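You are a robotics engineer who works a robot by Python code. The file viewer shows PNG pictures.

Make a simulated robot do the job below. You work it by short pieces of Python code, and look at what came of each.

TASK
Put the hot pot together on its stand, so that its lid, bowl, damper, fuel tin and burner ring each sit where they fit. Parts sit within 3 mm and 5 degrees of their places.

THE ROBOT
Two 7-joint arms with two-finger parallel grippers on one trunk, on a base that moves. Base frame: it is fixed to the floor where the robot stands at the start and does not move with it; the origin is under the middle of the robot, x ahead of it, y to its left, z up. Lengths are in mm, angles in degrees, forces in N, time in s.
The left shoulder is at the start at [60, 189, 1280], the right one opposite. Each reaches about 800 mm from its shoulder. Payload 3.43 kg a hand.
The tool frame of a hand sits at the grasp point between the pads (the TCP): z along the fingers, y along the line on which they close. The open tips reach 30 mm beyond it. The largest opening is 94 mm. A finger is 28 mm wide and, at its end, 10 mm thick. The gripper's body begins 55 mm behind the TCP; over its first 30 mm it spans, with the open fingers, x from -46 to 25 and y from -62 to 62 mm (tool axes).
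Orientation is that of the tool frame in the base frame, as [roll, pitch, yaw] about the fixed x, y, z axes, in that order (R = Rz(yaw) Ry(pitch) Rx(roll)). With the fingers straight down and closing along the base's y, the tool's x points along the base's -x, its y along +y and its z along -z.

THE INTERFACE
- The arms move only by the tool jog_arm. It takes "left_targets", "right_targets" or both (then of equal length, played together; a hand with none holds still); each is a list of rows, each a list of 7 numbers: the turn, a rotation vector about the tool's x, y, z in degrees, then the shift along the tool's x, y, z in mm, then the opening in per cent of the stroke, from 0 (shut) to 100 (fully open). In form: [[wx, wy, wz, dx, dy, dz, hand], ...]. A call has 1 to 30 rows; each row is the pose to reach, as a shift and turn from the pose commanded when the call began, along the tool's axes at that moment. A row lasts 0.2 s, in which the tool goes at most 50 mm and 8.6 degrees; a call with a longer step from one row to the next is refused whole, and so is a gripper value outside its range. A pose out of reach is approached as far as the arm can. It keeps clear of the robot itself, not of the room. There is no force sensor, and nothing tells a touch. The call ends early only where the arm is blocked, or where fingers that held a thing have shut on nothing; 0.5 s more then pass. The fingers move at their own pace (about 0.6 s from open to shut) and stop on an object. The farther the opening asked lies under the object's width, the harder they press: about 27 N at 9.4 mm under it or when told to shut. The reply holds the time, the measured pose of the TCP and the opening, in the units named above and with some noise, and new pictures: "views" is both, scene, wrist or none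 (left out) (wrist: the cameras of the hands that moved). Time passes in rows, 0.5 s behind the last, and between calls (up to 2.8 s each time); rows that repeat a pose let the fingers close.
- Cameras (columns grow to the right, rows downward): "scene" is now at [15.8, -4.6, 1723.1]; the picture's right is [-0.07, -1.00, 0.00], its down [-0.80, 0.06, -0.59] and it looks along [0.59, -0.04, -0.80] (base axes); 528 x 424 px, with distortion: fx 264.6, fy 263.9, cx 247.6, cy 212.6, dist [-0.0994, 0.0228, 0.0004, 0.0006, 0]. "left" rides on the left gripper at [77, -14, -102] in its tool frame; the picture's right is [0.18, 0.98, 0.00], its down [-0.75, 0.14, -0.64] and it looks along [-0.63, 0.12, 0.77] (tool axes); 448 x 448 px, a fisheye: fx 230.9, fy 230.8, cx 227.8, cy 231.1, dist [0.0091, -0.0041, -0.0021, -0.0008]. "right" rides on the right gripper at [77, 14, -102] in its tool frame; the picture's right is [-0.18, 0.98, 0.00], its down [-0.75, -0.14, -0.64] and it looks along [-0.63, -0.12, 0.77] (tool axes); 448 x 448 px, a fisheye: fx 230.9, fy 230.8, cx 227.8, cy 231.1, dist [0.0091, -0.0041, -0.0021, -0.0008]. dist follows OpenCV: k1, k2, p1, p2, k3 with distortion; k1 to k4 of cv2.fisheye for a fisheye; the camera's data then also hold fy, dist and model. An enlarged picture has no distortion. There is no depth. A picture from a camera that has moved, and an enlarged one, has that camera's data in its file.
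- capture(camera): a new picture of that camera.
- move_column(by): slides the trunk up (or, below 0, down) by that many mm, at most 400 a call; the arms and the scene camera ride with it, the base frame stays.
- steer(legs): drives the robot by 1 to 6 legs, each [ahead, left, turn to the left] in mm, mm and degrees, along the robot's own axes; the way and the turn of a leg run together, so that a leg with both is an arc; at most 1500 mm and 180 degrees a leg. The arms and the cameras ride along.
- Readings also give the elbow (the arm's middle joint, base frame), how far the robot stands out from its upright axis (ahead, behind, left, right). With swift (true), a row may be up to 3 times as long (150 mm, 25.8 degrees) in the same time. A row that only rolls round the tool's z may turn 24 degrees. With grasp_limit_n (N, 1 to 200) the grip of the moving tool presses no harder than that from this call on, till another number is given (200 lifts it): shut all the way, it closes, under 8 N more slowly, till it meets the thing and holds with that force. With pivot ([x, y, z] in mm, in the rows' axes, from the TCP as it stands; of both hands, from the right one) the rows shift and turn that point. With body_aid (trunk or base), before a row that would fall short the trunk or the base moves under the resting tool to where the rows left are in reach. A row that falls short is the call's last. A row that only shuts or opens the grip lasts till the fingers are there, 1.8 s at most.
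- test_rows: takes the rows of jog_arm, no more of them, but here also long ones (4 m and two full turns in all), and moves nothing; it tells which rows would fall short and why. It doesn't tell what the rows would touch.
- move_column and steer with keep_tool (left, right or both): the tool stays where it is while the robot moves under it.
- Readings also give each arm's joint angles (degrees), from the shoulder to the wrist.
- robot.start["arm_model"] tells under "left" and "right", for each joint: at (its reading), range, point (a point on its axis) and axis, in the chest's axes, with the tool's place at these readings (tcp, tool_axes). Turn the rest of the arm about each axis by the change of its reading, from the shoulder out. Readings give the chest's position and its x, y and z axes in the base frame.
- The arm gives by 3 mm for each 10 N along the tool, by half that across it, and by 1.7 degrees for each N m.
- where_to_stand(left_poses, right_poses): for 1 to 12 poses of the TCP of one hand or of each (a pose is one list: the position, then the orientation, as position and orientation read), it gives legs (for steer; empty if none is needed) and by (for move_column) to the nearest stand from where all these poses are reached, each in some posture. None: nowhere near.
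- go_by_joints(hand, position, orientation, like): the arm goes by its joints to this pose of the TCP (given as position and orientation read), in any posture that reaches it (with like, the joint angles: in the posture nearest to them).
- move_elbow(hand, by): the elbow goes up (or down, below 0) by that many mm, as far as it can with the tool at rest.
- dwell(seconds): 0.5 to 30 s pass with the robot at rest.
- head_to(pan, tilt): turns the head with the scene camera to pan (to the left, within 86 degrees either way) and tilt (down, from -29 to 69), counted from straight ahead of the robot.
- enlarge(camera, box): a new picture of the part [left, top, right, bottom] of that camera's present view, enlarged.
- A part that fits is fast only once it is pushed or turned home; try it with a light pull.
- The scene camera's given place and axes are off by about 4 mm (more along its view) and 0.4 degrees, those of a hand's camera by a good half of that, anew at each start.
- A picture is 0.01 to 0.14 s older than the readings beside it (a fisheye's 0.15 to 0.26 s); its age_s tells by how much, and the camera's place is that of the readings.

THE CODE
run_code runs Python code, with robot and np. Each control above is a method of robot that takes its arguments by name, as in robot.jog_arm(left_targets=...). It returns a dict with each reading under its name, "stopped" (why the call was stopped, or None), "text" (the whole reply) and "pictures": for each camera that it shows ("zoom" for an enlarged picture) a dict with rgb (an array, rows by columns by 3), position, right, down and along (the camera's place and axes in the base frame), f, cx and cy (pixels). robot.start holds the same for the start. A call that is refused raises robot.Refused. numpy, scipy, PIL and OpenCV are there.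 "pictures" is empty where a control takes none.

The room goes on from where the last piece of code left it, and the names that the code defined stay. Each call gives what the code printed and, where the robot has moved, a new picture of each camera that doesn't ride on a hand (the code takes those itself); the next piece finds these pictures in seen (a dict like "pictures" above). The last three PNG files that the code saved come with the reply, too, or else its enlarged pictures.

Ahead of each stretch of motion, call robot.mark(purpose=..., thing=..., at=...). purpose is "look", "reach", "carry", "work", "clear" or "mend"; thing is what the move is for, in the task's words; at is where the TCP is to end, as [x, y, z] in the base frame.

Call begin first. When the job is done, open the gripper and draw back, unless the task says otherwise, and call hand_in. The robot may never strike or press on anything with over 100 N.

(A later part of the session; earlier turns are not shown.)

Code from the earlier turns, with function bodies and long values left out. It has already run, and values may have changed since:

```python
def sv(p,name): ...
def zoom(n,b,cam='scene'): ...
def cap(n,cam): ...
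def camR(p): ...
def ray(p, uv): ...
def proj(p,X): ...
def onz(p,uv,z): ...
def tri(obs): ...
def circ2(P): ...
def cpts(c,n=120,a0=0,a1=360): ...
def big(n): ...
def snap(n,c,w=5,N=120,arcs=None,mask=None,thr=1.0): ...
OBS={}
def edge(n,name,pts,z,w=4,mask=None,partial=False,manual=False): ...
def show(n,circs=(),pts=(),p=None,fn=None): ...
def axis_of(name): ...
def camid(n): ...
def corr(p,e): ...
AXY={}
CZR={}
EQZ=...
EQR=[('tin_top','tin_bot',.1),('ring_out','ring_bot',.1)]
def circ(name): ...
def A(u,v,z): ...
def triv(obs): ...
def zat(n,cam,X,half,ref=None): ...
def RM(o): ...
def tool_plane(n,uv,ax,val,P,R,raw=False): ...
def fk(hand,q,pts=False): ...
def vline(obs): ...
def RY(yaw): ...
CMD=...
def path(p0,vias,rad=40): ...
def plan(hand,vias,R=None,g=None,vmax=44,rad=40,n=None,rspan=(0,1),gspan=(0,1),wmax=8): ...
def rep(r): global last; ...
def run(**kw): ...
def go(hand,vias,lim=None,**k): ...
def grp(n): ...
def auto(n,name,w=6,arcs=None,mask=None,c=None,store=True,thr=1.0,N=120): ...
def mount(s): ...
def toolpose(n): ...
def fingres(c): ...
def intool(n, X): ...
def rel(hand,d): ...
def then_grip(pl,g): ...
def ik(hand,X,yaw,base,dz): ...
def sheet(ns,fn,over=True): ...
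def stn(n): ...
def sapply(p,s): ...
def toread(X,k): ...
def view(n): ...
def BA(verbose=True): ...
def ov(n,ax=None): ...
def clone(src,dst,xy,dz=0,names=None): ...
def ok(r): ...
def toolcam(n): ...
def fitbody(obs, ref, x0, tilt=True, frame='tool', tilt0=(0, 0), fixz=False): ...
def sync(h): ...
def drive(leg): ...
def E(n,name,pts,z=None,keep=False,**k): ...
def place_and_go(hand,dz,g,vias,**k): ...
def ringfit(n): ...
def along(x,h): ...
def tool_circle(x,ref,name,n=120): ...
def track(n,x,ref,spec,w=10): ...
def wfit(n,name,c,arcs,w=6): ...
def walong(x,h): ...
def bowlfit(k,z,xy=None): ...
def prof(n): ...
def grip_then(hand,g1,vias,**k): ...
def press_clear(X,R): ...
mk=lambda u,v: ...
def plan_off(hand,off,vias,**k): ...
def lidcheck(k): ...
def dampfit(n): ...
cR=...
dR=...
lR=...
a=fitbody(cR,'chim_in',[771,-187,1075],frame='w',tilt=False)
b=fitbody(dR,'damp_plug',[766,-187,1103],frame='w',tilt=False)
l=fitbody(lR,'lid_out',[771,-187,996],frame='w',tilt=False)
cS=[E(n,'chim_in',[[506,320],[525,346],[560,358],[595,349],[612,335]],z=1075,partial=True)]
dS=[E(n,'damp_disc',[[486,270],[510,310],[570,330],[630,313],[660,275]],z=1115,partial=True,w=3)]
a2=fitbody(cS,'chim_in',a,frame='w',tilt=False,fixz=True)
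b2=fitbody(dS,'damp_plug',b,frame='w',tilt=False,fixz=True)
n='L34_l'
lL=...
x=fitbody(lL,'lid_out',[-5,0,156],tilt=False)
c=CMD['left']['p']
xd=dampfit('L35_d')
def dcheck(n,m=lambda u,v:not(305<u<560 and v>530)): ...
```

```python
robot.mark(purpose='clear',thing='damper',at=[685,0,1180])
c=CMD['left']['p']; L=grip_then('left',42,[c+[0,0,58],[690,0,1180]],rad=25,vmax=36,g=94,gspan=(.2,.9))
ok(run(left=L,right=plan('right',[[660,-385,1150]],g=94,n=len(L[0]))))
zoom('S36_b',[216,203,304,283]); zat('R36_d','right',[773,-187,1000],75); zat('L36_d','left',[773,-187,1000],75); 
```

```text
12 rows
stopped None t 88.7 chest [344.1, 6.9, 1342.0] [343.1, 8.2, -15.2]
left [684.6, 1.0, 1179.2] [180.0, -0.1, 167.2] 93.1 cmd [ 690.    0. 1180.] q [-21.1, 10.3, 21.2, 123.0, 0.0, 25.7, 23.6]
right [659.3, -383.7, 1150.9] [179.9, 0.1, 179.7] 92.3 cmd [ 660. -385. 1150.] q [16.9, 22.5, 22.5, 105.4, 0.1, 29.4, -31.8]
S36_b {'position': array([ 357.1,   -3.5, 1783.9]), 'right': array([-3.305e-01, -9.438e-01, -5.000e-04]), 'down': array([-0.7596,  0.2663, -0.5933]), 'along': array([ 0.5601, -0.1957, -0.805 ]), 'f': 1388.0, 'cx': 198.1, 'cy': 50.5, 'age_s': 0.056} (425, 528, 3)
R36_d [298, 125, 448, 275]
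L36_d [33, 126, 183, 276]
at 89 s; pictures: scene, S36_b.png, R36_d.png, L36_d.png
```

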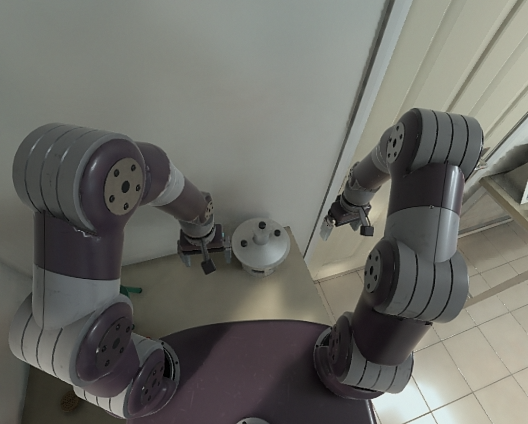

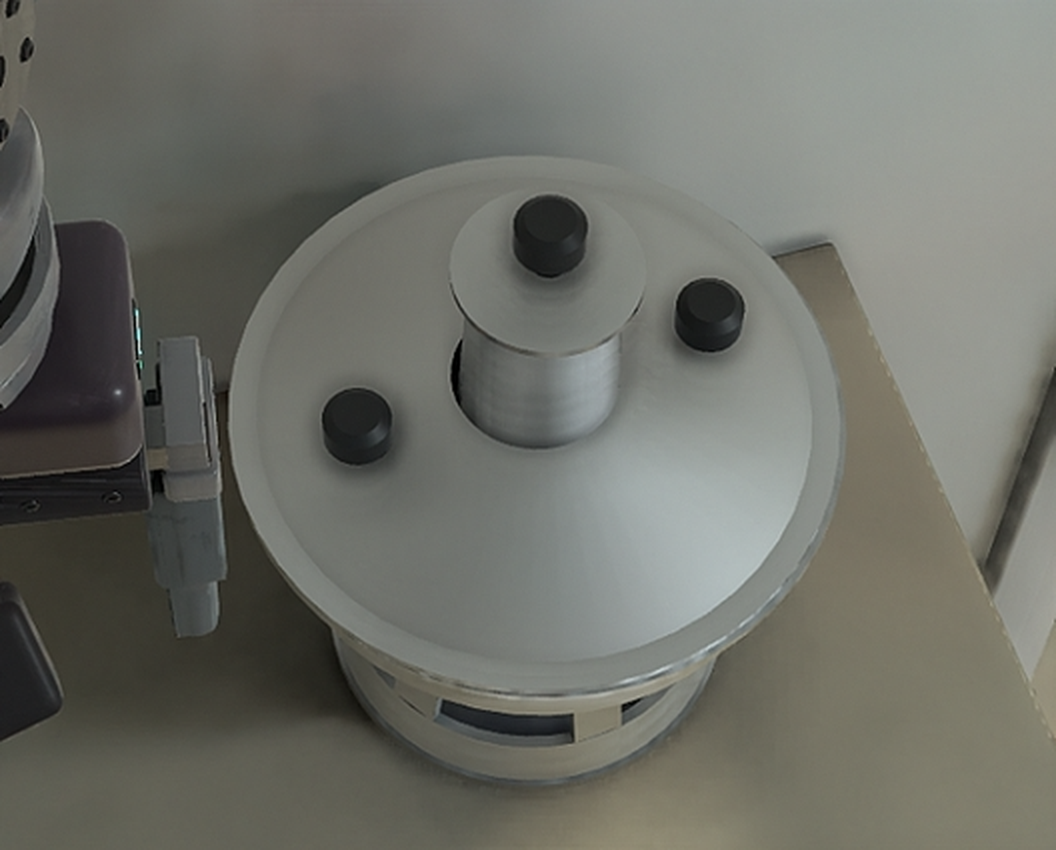

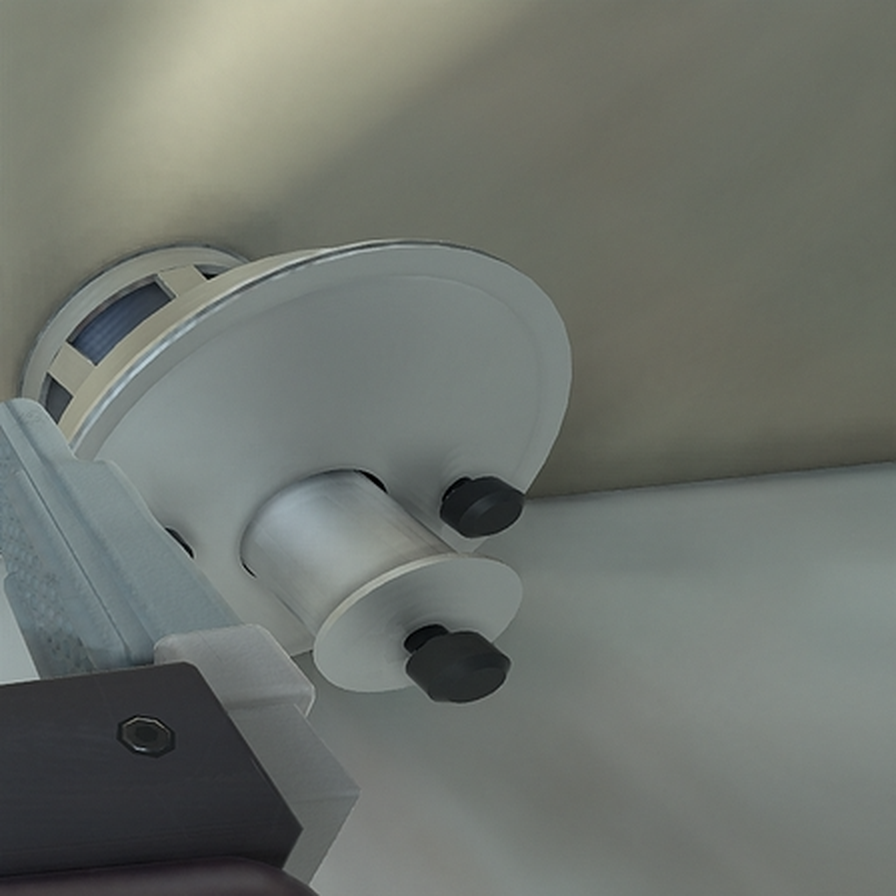

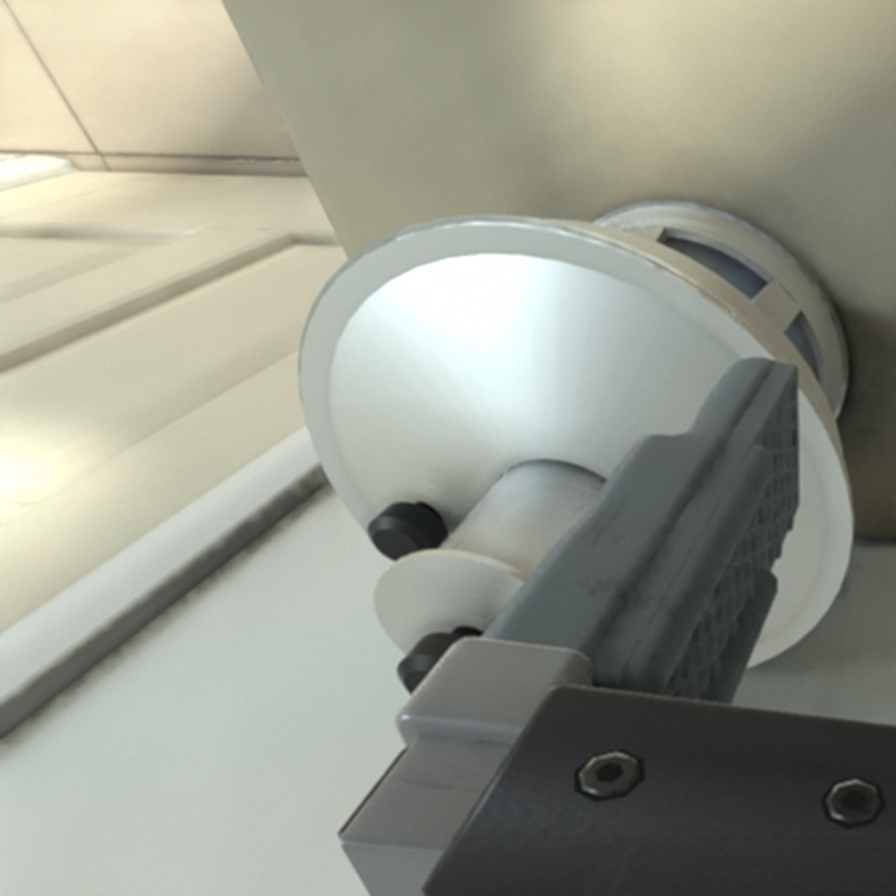

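```python
clone('lid','lidF',AXY['st2'],dz=140); clone('damp','dmF',AXY['st2'],dz=217); clone('st2','stF',AXY['st2'])
K=dict(keep=True,partial=True,w=3)
n='S36_b'; E(n,'lidF_cone',[[480,658],[560,664],[660,637],[760,560],[808,460],[808,380]],**K); E(n,'lidF_out',[[229,420],[262,292],[350,205],[450,164],[540,156]],**K); E(n,'dmF_disc',[[450,270],[470,322],[550,353],[615,330],[644,285]],**K); E(n,'stF_base',[[337,650],[370,710],[440,760],[530,779],[620,761],[690,705]],**K)
n='R36_d'; E(n,'lidF_out',[[500,262],[550,300],[572,370],[555,445],[530,488]],**K); E(n,'lidF_hole',[[253,575],[240,552],[262,508],[310,476],[355,470],[385,488]],**K); E(n,'dmF_disc',[[315,660],[350,610],[420,570],[480,558],[522,590],[505,627],[370,692]],keep=True,w=3,mask=lambda u,v:not(400<u<512 and v>625)); E(n,'stF_base',[[22,385],[45,332],[100,276],[170,248],[225,251]],**K)
n='L36_d'; E(n,'lidF_cone',[[340,450],[329,390],[350,320],[410,270],[500,253],[580,266]],**K); E(n,'lidF_hole',[[505,472],[540,460],[575,465],[603,480]],**K); E(n,'dmF_disc',[[400,650],[378,620],[376,585],[405,558],[450,553],[500,568]],**K); E(n,'stF_base',[[610,214],[670,203],[740,219],[810,275],[845,350],[842,405]],**K)
BA(['stF','lidF','dmF','st2','stand'])
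for k in('lidF','dmF'):
    print(k,'offset from stand',(AXY[k]-AXY['stF']).round(1)); ref=k+('_out' if k=='lidF' else '_disc')
    fitbody([(n,nm,e) for (n,nm),e in OBS.items() if axis_of(nm)==k],ref,circ(ref)[:3],frame='w')
zoom('L36_rest',[260,0,448,260],'left')
```

```text
S36_b lidF_cone z 996.7030393304652 [ 774.4 -196.    90.6] sd 0.08 29
S36_b lidF_out z 996.7705483053518 [ 773.4 -196.8  100.2] sd 0.08 30
S36_b dmF_disc z 1079.206724522226 [ 773.1 -196.9   29.3] sd 0.06 47
S36_b stF_base z 853.6163666922985 [ 777.5 -199.8   72.9] sd 0.30 34
R36_d lidF_out z 996.7705483053518 [ 771.4 -189.6   98.6] sd 0.04 19
R36_d lidF_hole z 1016.1153633804823 [ 771.1 -188.8   26.8] sd 0.14 51
R36_d dmF_disc z 1079.206724522226 [ 769.4 -191.5   29. ] sd 0.09 80
R36_d stF_base z 853.6163666922985 [ 772.6 -191.1   69.5] sd 0.09 33
L36_d lidF_cone z 996.7030393304652 [ 771.8 -182.9   88.8] sd 0.08 30
L36_d lidF_hole z 1016.1153633804823 [ 772.6 -182.8   27.3] sd 0.09 26
L36_d dmF_disc z 1079.206724522226 [ 770.8 -182.8   29.1] sd 0.08 35
L36_d stF_base z 853.6163666922985 [ 772.3 -183.5   69.7] sd 0.45 43
  res ('ring', 'ring_bot') 0.46
  res ('L3_stand', 'stand_seat_o') 0.46
  res ('R3_stand', 'stand_seat_o') 0.7
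  res ('stand', 'stand_seat_o') 0.63
  res ('S36_b', 'stF_base') 0.43
  res ('L36_d', 'stF_base') 0.63
cost 276.7 {1: [-3.88, 0.92, -0.05], 2: [-1.92, 0.52, 0.04], 3: [-2.05, -0.42, 0.06], 0: [0.0, 0.0, 0.0]}
S [-2.97  1.12  1.47 -0.22 -0.42  0.24] [0.86 0.79 1.   0.06 0.07 0.09]
L [-1.17  0.16 -3.17 -0.11  0.25  0.15] [0.35 0.35 0.77 0.04 0.06 0.07]
R [ 0.82  0.84 -1.08  0.14  0.23  0.03] [0.38 0.38 0.76 0.05 0.06 0.07]
{'S22': [-0.03, -0.02, -0.15, -0.01, -0.02, 0.01], 'L28': [0.17, 0.06, -0.17, 0.03, 0.01, 0.0], 'R28': [-0.58, -0.22, -0.19, -0.0, -0.06, 0.02], 'L36': [-0.19, -1.04, 0.02, -0.29, -0.12, -0.01], 'R36': [0.43, 0.47, -0.21, 0.0, -0.0, -0.01], 'S36': [0.08, -0.5, -0.05, -0.05, -0.02, 0.03]}
dmF [ 770.  -186.7] [1.2 0.9] dmF_disc z1078.6 r29.4
lidF [ 770.5 -185.1] [1.2 0.9] lidF_cone z996.3 r89.7 | lidF_hole z1016.2 r26.9 | lidF_out z996.9 r98.8
st2 [ 771.3 -186.9] [1.1 0.8] st2_band_i z916.7 r54.0 | st2_base z853.6 r71.9 | st2_seat_o z861.3 r29.4 | st2_top_out z933.8 r57.9
stF [ 773.1 -186.5] [1.3 1. ] stF_base z853.6 r71.8
stand [ 795.4 -187. ] [0.8 0.7] stand_band_i z916.7 r54.0 | stand_band_o z916.7 r57.8 | stand_base z853.5 r71.9 | stand_floor z853.4 r66.3 | stand_seat_o z861.3 r29.5 | stand_top_out z933.8 r57.9
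lidF offset from stand [-2.6  1.4]
lidF_out w [ 7.7049e+02 -1.8507e+02  9.9687e+02  2.0000e-02 -8.0000e-02] rms 0.14
dmF offset from stand [-3.1 -0.2]
dmF_disc w [ 7.70050e+02 -1.86720e+02  1.07858e+03 -1.10000e-01  8.00000e-02] rms 0.09
L36_rest {'position': array([ 606.5,    4.7, 1281.1]), 'right': array([0.0375, 0.9993, 0.0014]), 'down': array([ 0.7682, -0.0297,  0.6395]), 'along': array([ 0.6392, -0.023 , -0.7687]), 'f': 192.2, 'cx': 35.5, 'cy': 412.0, 'age_s': 0.178} (448, 448, 3)
at 89 s; pictures: L36_rest.png
```

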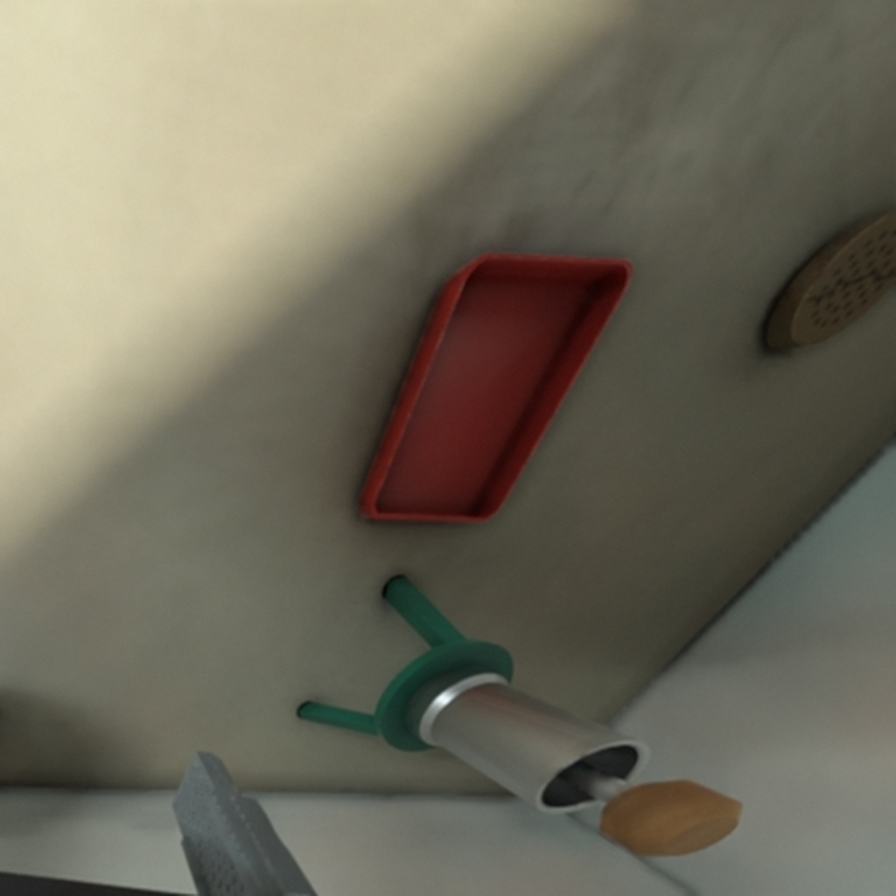

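```python
zat('S36_s','scene',[735,-172,868],19); zat('R36_s','right',[745,-215,868],36); zat('L36_s','left',[745,-160,868],36)
CZR['st2_low']=np.array([871.,63.]); K=dict(keep=True,partial=True,w=4)
E('L14_stand','st2_low',[[178,280],[215,213],[270,160],[335,131],[450,132],[520,160],[580,208],[628,268]],mask=lambda u,v:not(328<u<450),**K)
E('R22_stand','st2_low',[[88,400],[140,300],[228,218],[335,172],[420,159],[500,172],[550,200]],mask=lambda u,v:not(222<u<335),**K)
E('S22_stand','st2_low',[[270,500],[300,605],[335,660],[430,735],[520,770],[600,778],[668,770],[780,725],[850,660],[895,590]],mask=lambda u,v:not(335<u<435 or 660<u<775),**K)
```

```text
S36_s [233, 250, 280, 288]
R36_s [291, 115, 363, 187]
L36_s [109, 116, 181, 188]
L14_stand st2_low z 871.0 [ 772.6 -188.6   58.8] sd 0.08 22
R22_stand st2_low z 871.0 [ 773.5 -191.    62. ] sd 0.04 27
S22_stand st2_low z 871.0 [ 775.4 -199.5   62.1] sd 0.06 36
at 89 s; pictures: S36_s.png, R36_s.png, L36_s.png
```

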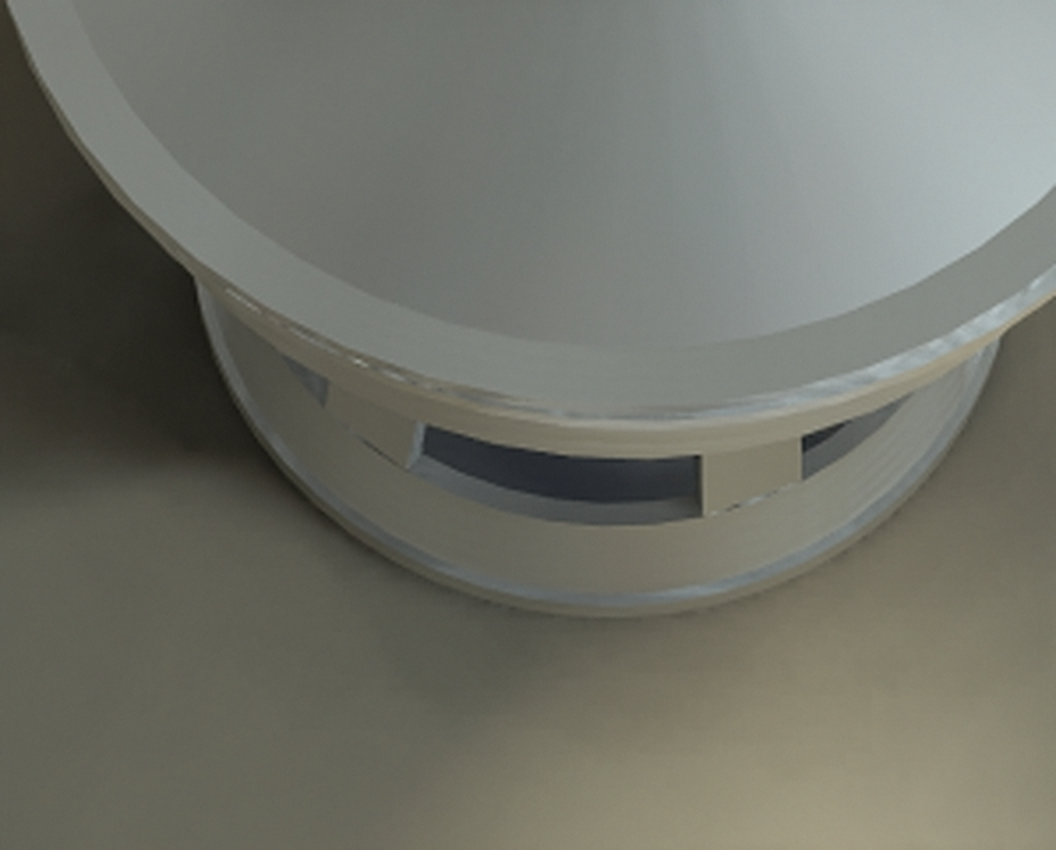

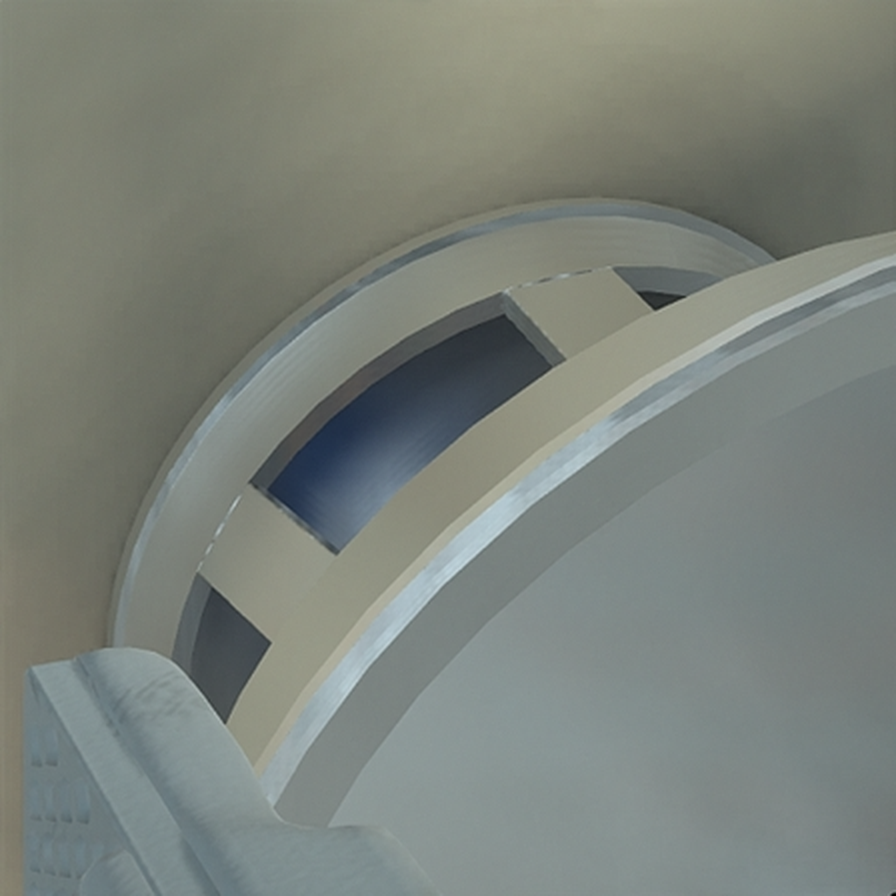

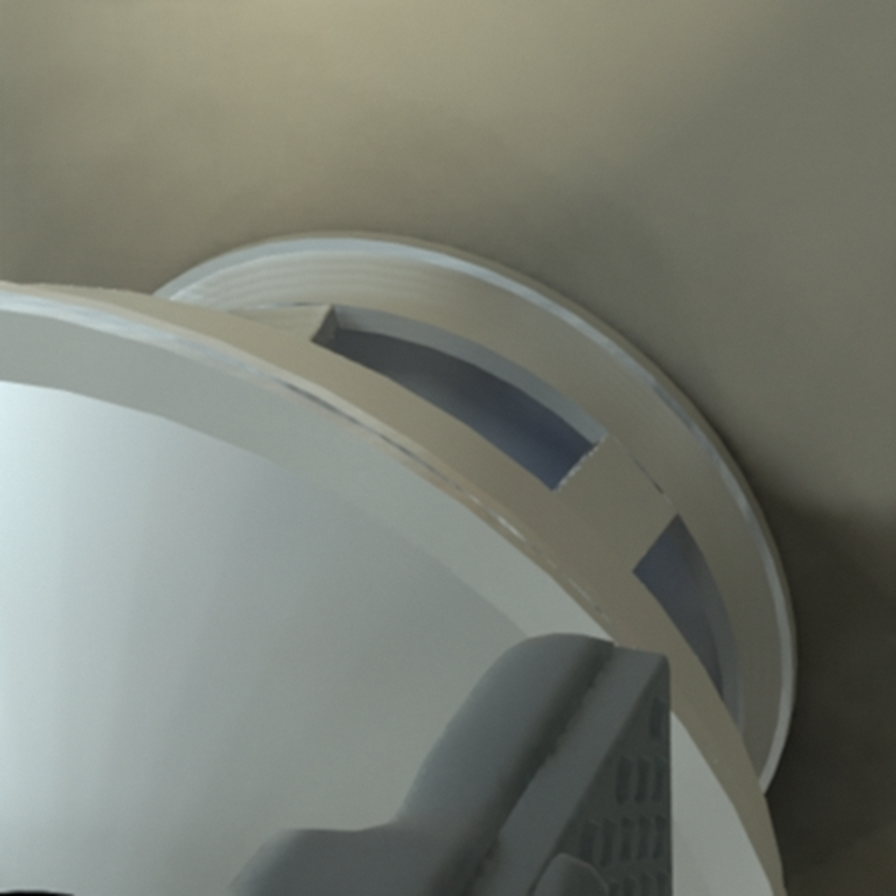

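```python
for k in list(OBS):
    if k[1]=='stF_base': OBS.pop(k)
CZR['stF_low']=CZR['st2_low'].copy(); EQZ.append(('stF_low','st2_low',.05)); EQR.append(('stF_low','st2_low',.05))
E('S36_s','stF_low',[[430,458],[500,485],[580,500],[640,502],[695,498],[810,450],[845,426]],mask=lambda u,v:not(695<u<806),**K)
E('R36_s','stF_low',[[192,660],[207,600],[275,480],[320,425],[380,378],[440,342],[498,316],[650,291],[680,294]],mask=lambda u,v:not(205<u<275 or 500<u<645),**K)
E('L36_s','stF_low',[[345,330],[400,338],[460,358],[530,394],[588,440],[680,540],[705,590],[720,650]],mask=lambda u,v:u<588,**K)
E('S36_s','stF_base',[[230,395],[300,492],[420,567],[520,600],[620,607],[750,584],[860,522],[950,430]],keep=True,manual=True)
E('R36_s','stF_base',[[113,630],[140,527],[200,422],[300,323],[420,245],[530,209],[620,203],[720,225]],keep=True,manual=True)
E('L36_s','stF_base',[[170,288],[250,249],[340,237],[440,250],[550,298],[660,383],[745,490],[793,630],[785,745]],keep=True,manual=True)
BA(['stF','lidF','dmF','st2'])
for k in('lidF','dmF'): print(k,'offset from stand',(AXY[k]-AXY['stF']).round(1))
for n in('S36_s','R36_s','L36_s'): show(n,[circ(k) for k in('stF_low','stF_base','lidF_out','lidF_cone')],p=view(n))
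```

```text
S36_s stF_low z 871.0 [ 775.2 -199.5   62.1] sd 0.08 16
R36_s stF_low z 871.0 [ 773.6 -189.9   61.7] sd 0.05 19
L36_s stF_low z 871.0 [ 774.  -186.9   62.2] sd 0.04 14
S36_s stF_base z 853.5901963099044 [ 774.4 -197.8   72. ] sd 0.27 8
R36_s stF_base z 853.5901963099044 [ 773.  -190.7   71.8] sd 0.20 8
L36_s stF_base z 853.5901963099044 [ 772.6 -185.    71.1] sd 0.23 9
  res ('ring', 'ring_bot') 0.44
  res ('L3_stand', 'stand_seat_o') 0.45
  res ('R3_stand', 'stand_seat_o') 0.69
  res ('stand', 'stand_seat_o') 0.63
  res ('L14_stand', 'st2_low') 0.94
  res ('S36_s', 'stF_base') 0.36
cost 323.3 {1: [-4.17, 1.22, -0.07], 2: [-2.12, 0.67, 0.04], 3: [-2.38, -0.33, 0.04], 0: [0.0, 0.0, 0.0]}
S [-3.58  2.31  1.66 -0.16 -0.38  0.19] [0.86 0.74 1.   0.05 0.07 0.08]
L [-1.26  0.34 -3.26 -0.09  0.26  0.15] [0.35 0.34 0.77 0.04 0.06 0.06]
R [ 0.68  0.73 -0.92  0.13  0.26  0.04] [0.38 0.38 0.76 0.05 0.06 0.07]
{'S22': [-0.03, -0.06, -0.22, 0.0, -0.02, 0.01], 'L28': [0.01, -0.0, -0.06, 0.03, -0.0, -0.0], 'R28': [-0.56, -0.05, -0.24, -0.0, -0.07, 0.02], 'L36': [-0.33, -0.08, -0.29, -0.03, -0.1, -0.01], 'R36': [0.24, 0.11, 0.02, 0.01, 0.05, 0.03], 'S36': [-0.13, 0.02, 0.17, -0.02, 0.03, -0.06]}
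dmF [ 769.3 -186.9] [1.2 0.9] dmF_disc z1078.6 r29.4
lidF [ 769.5 -185.3] [1.2 0.9] lidF_cone z996.5 r89.6 | lidF_hole z1016.3 r26.9 | lidF_out z997.3 r98.7
st2 [ 771.  -186.9] [1.1 0.8] st2_band_i z916.7 r54.0 | st2_base z853.8 r71.9 | st2_low z872.4 r61.6 | st2_seat_o z861.4 r29.4 | st2_top_out z933.8 r57.9
stF [ 770.5 -186.9] [1.2 1. ] stF_base z853.7 r71.9 | stF_low z872.4 r61.5
lidF offset from stand [-1.   1.6]
dmF offset from stand [-1.3 -0. ]
at 89 s; pictures: S36_s_o.png, R36_s_o.png, L36_s_o.png
```

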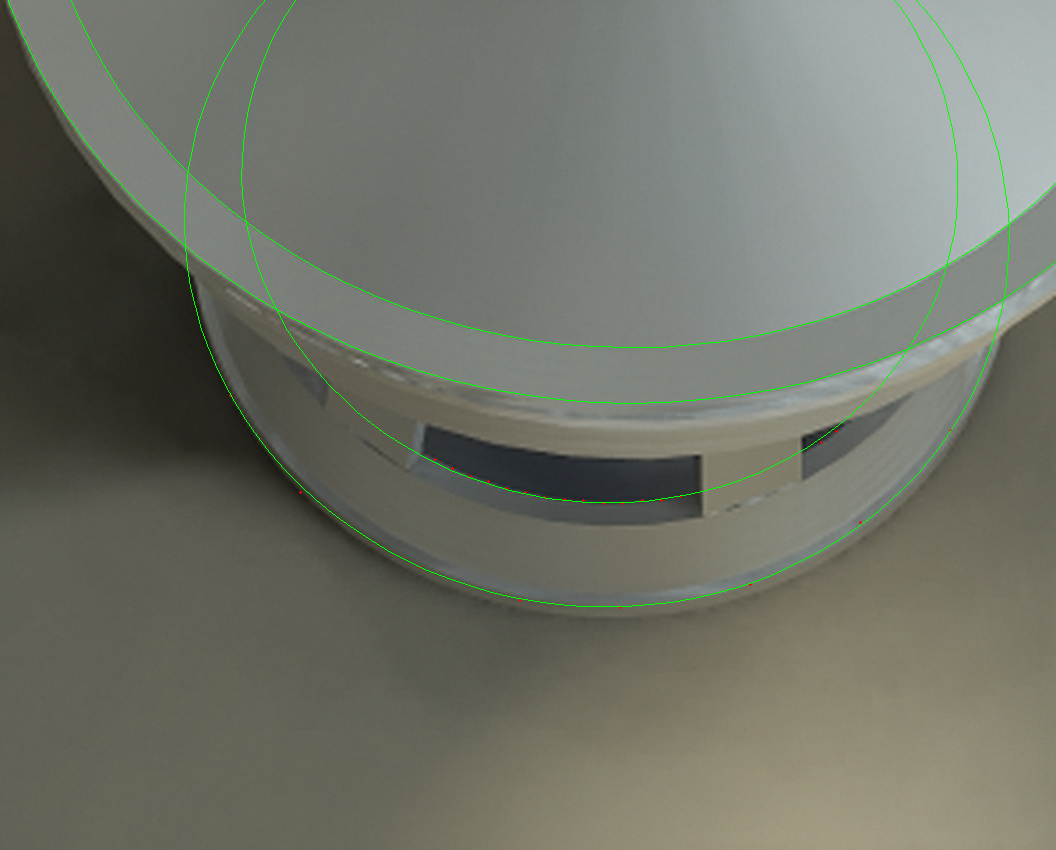

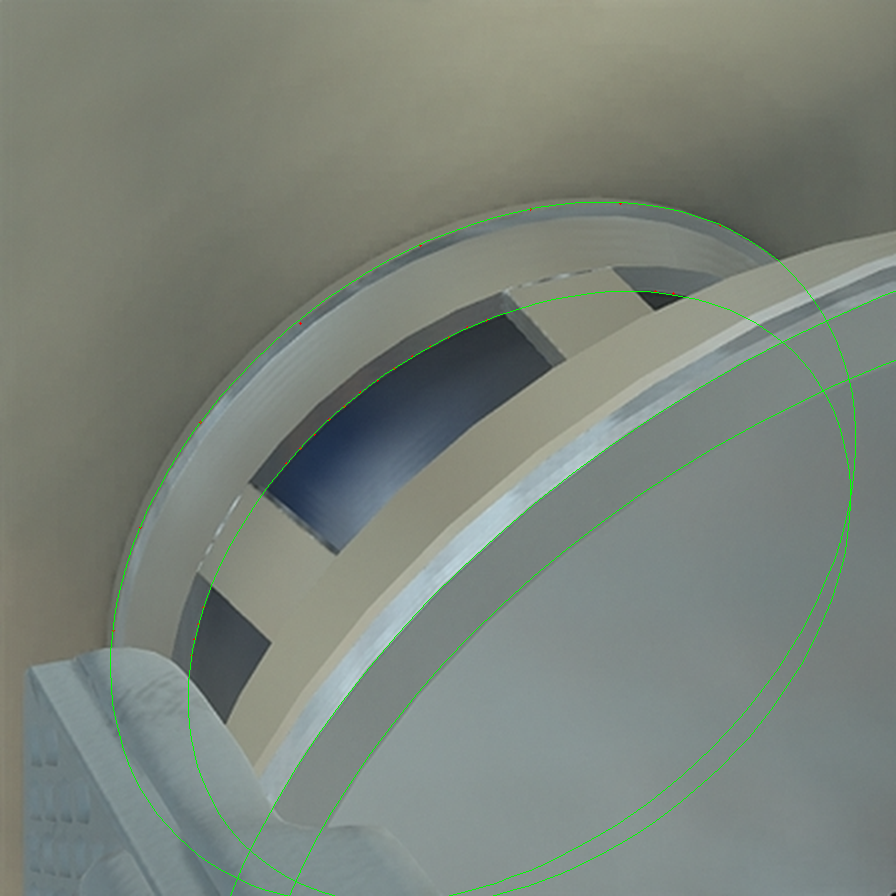

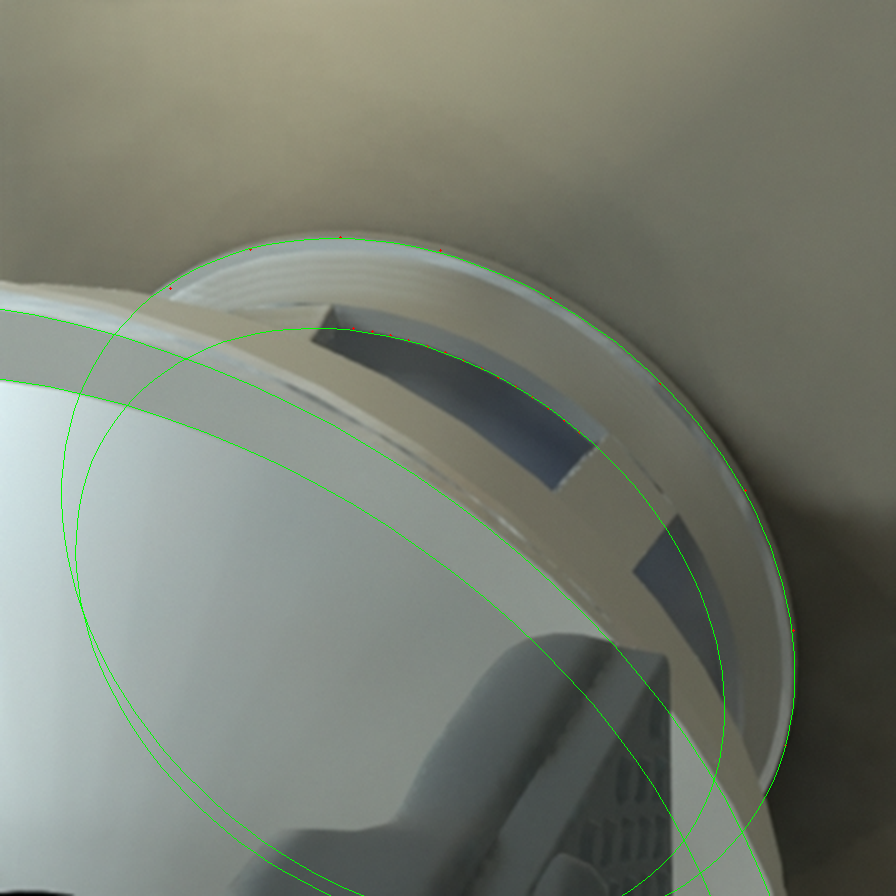

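Request:
hand_in()

```text
Handed in.
```

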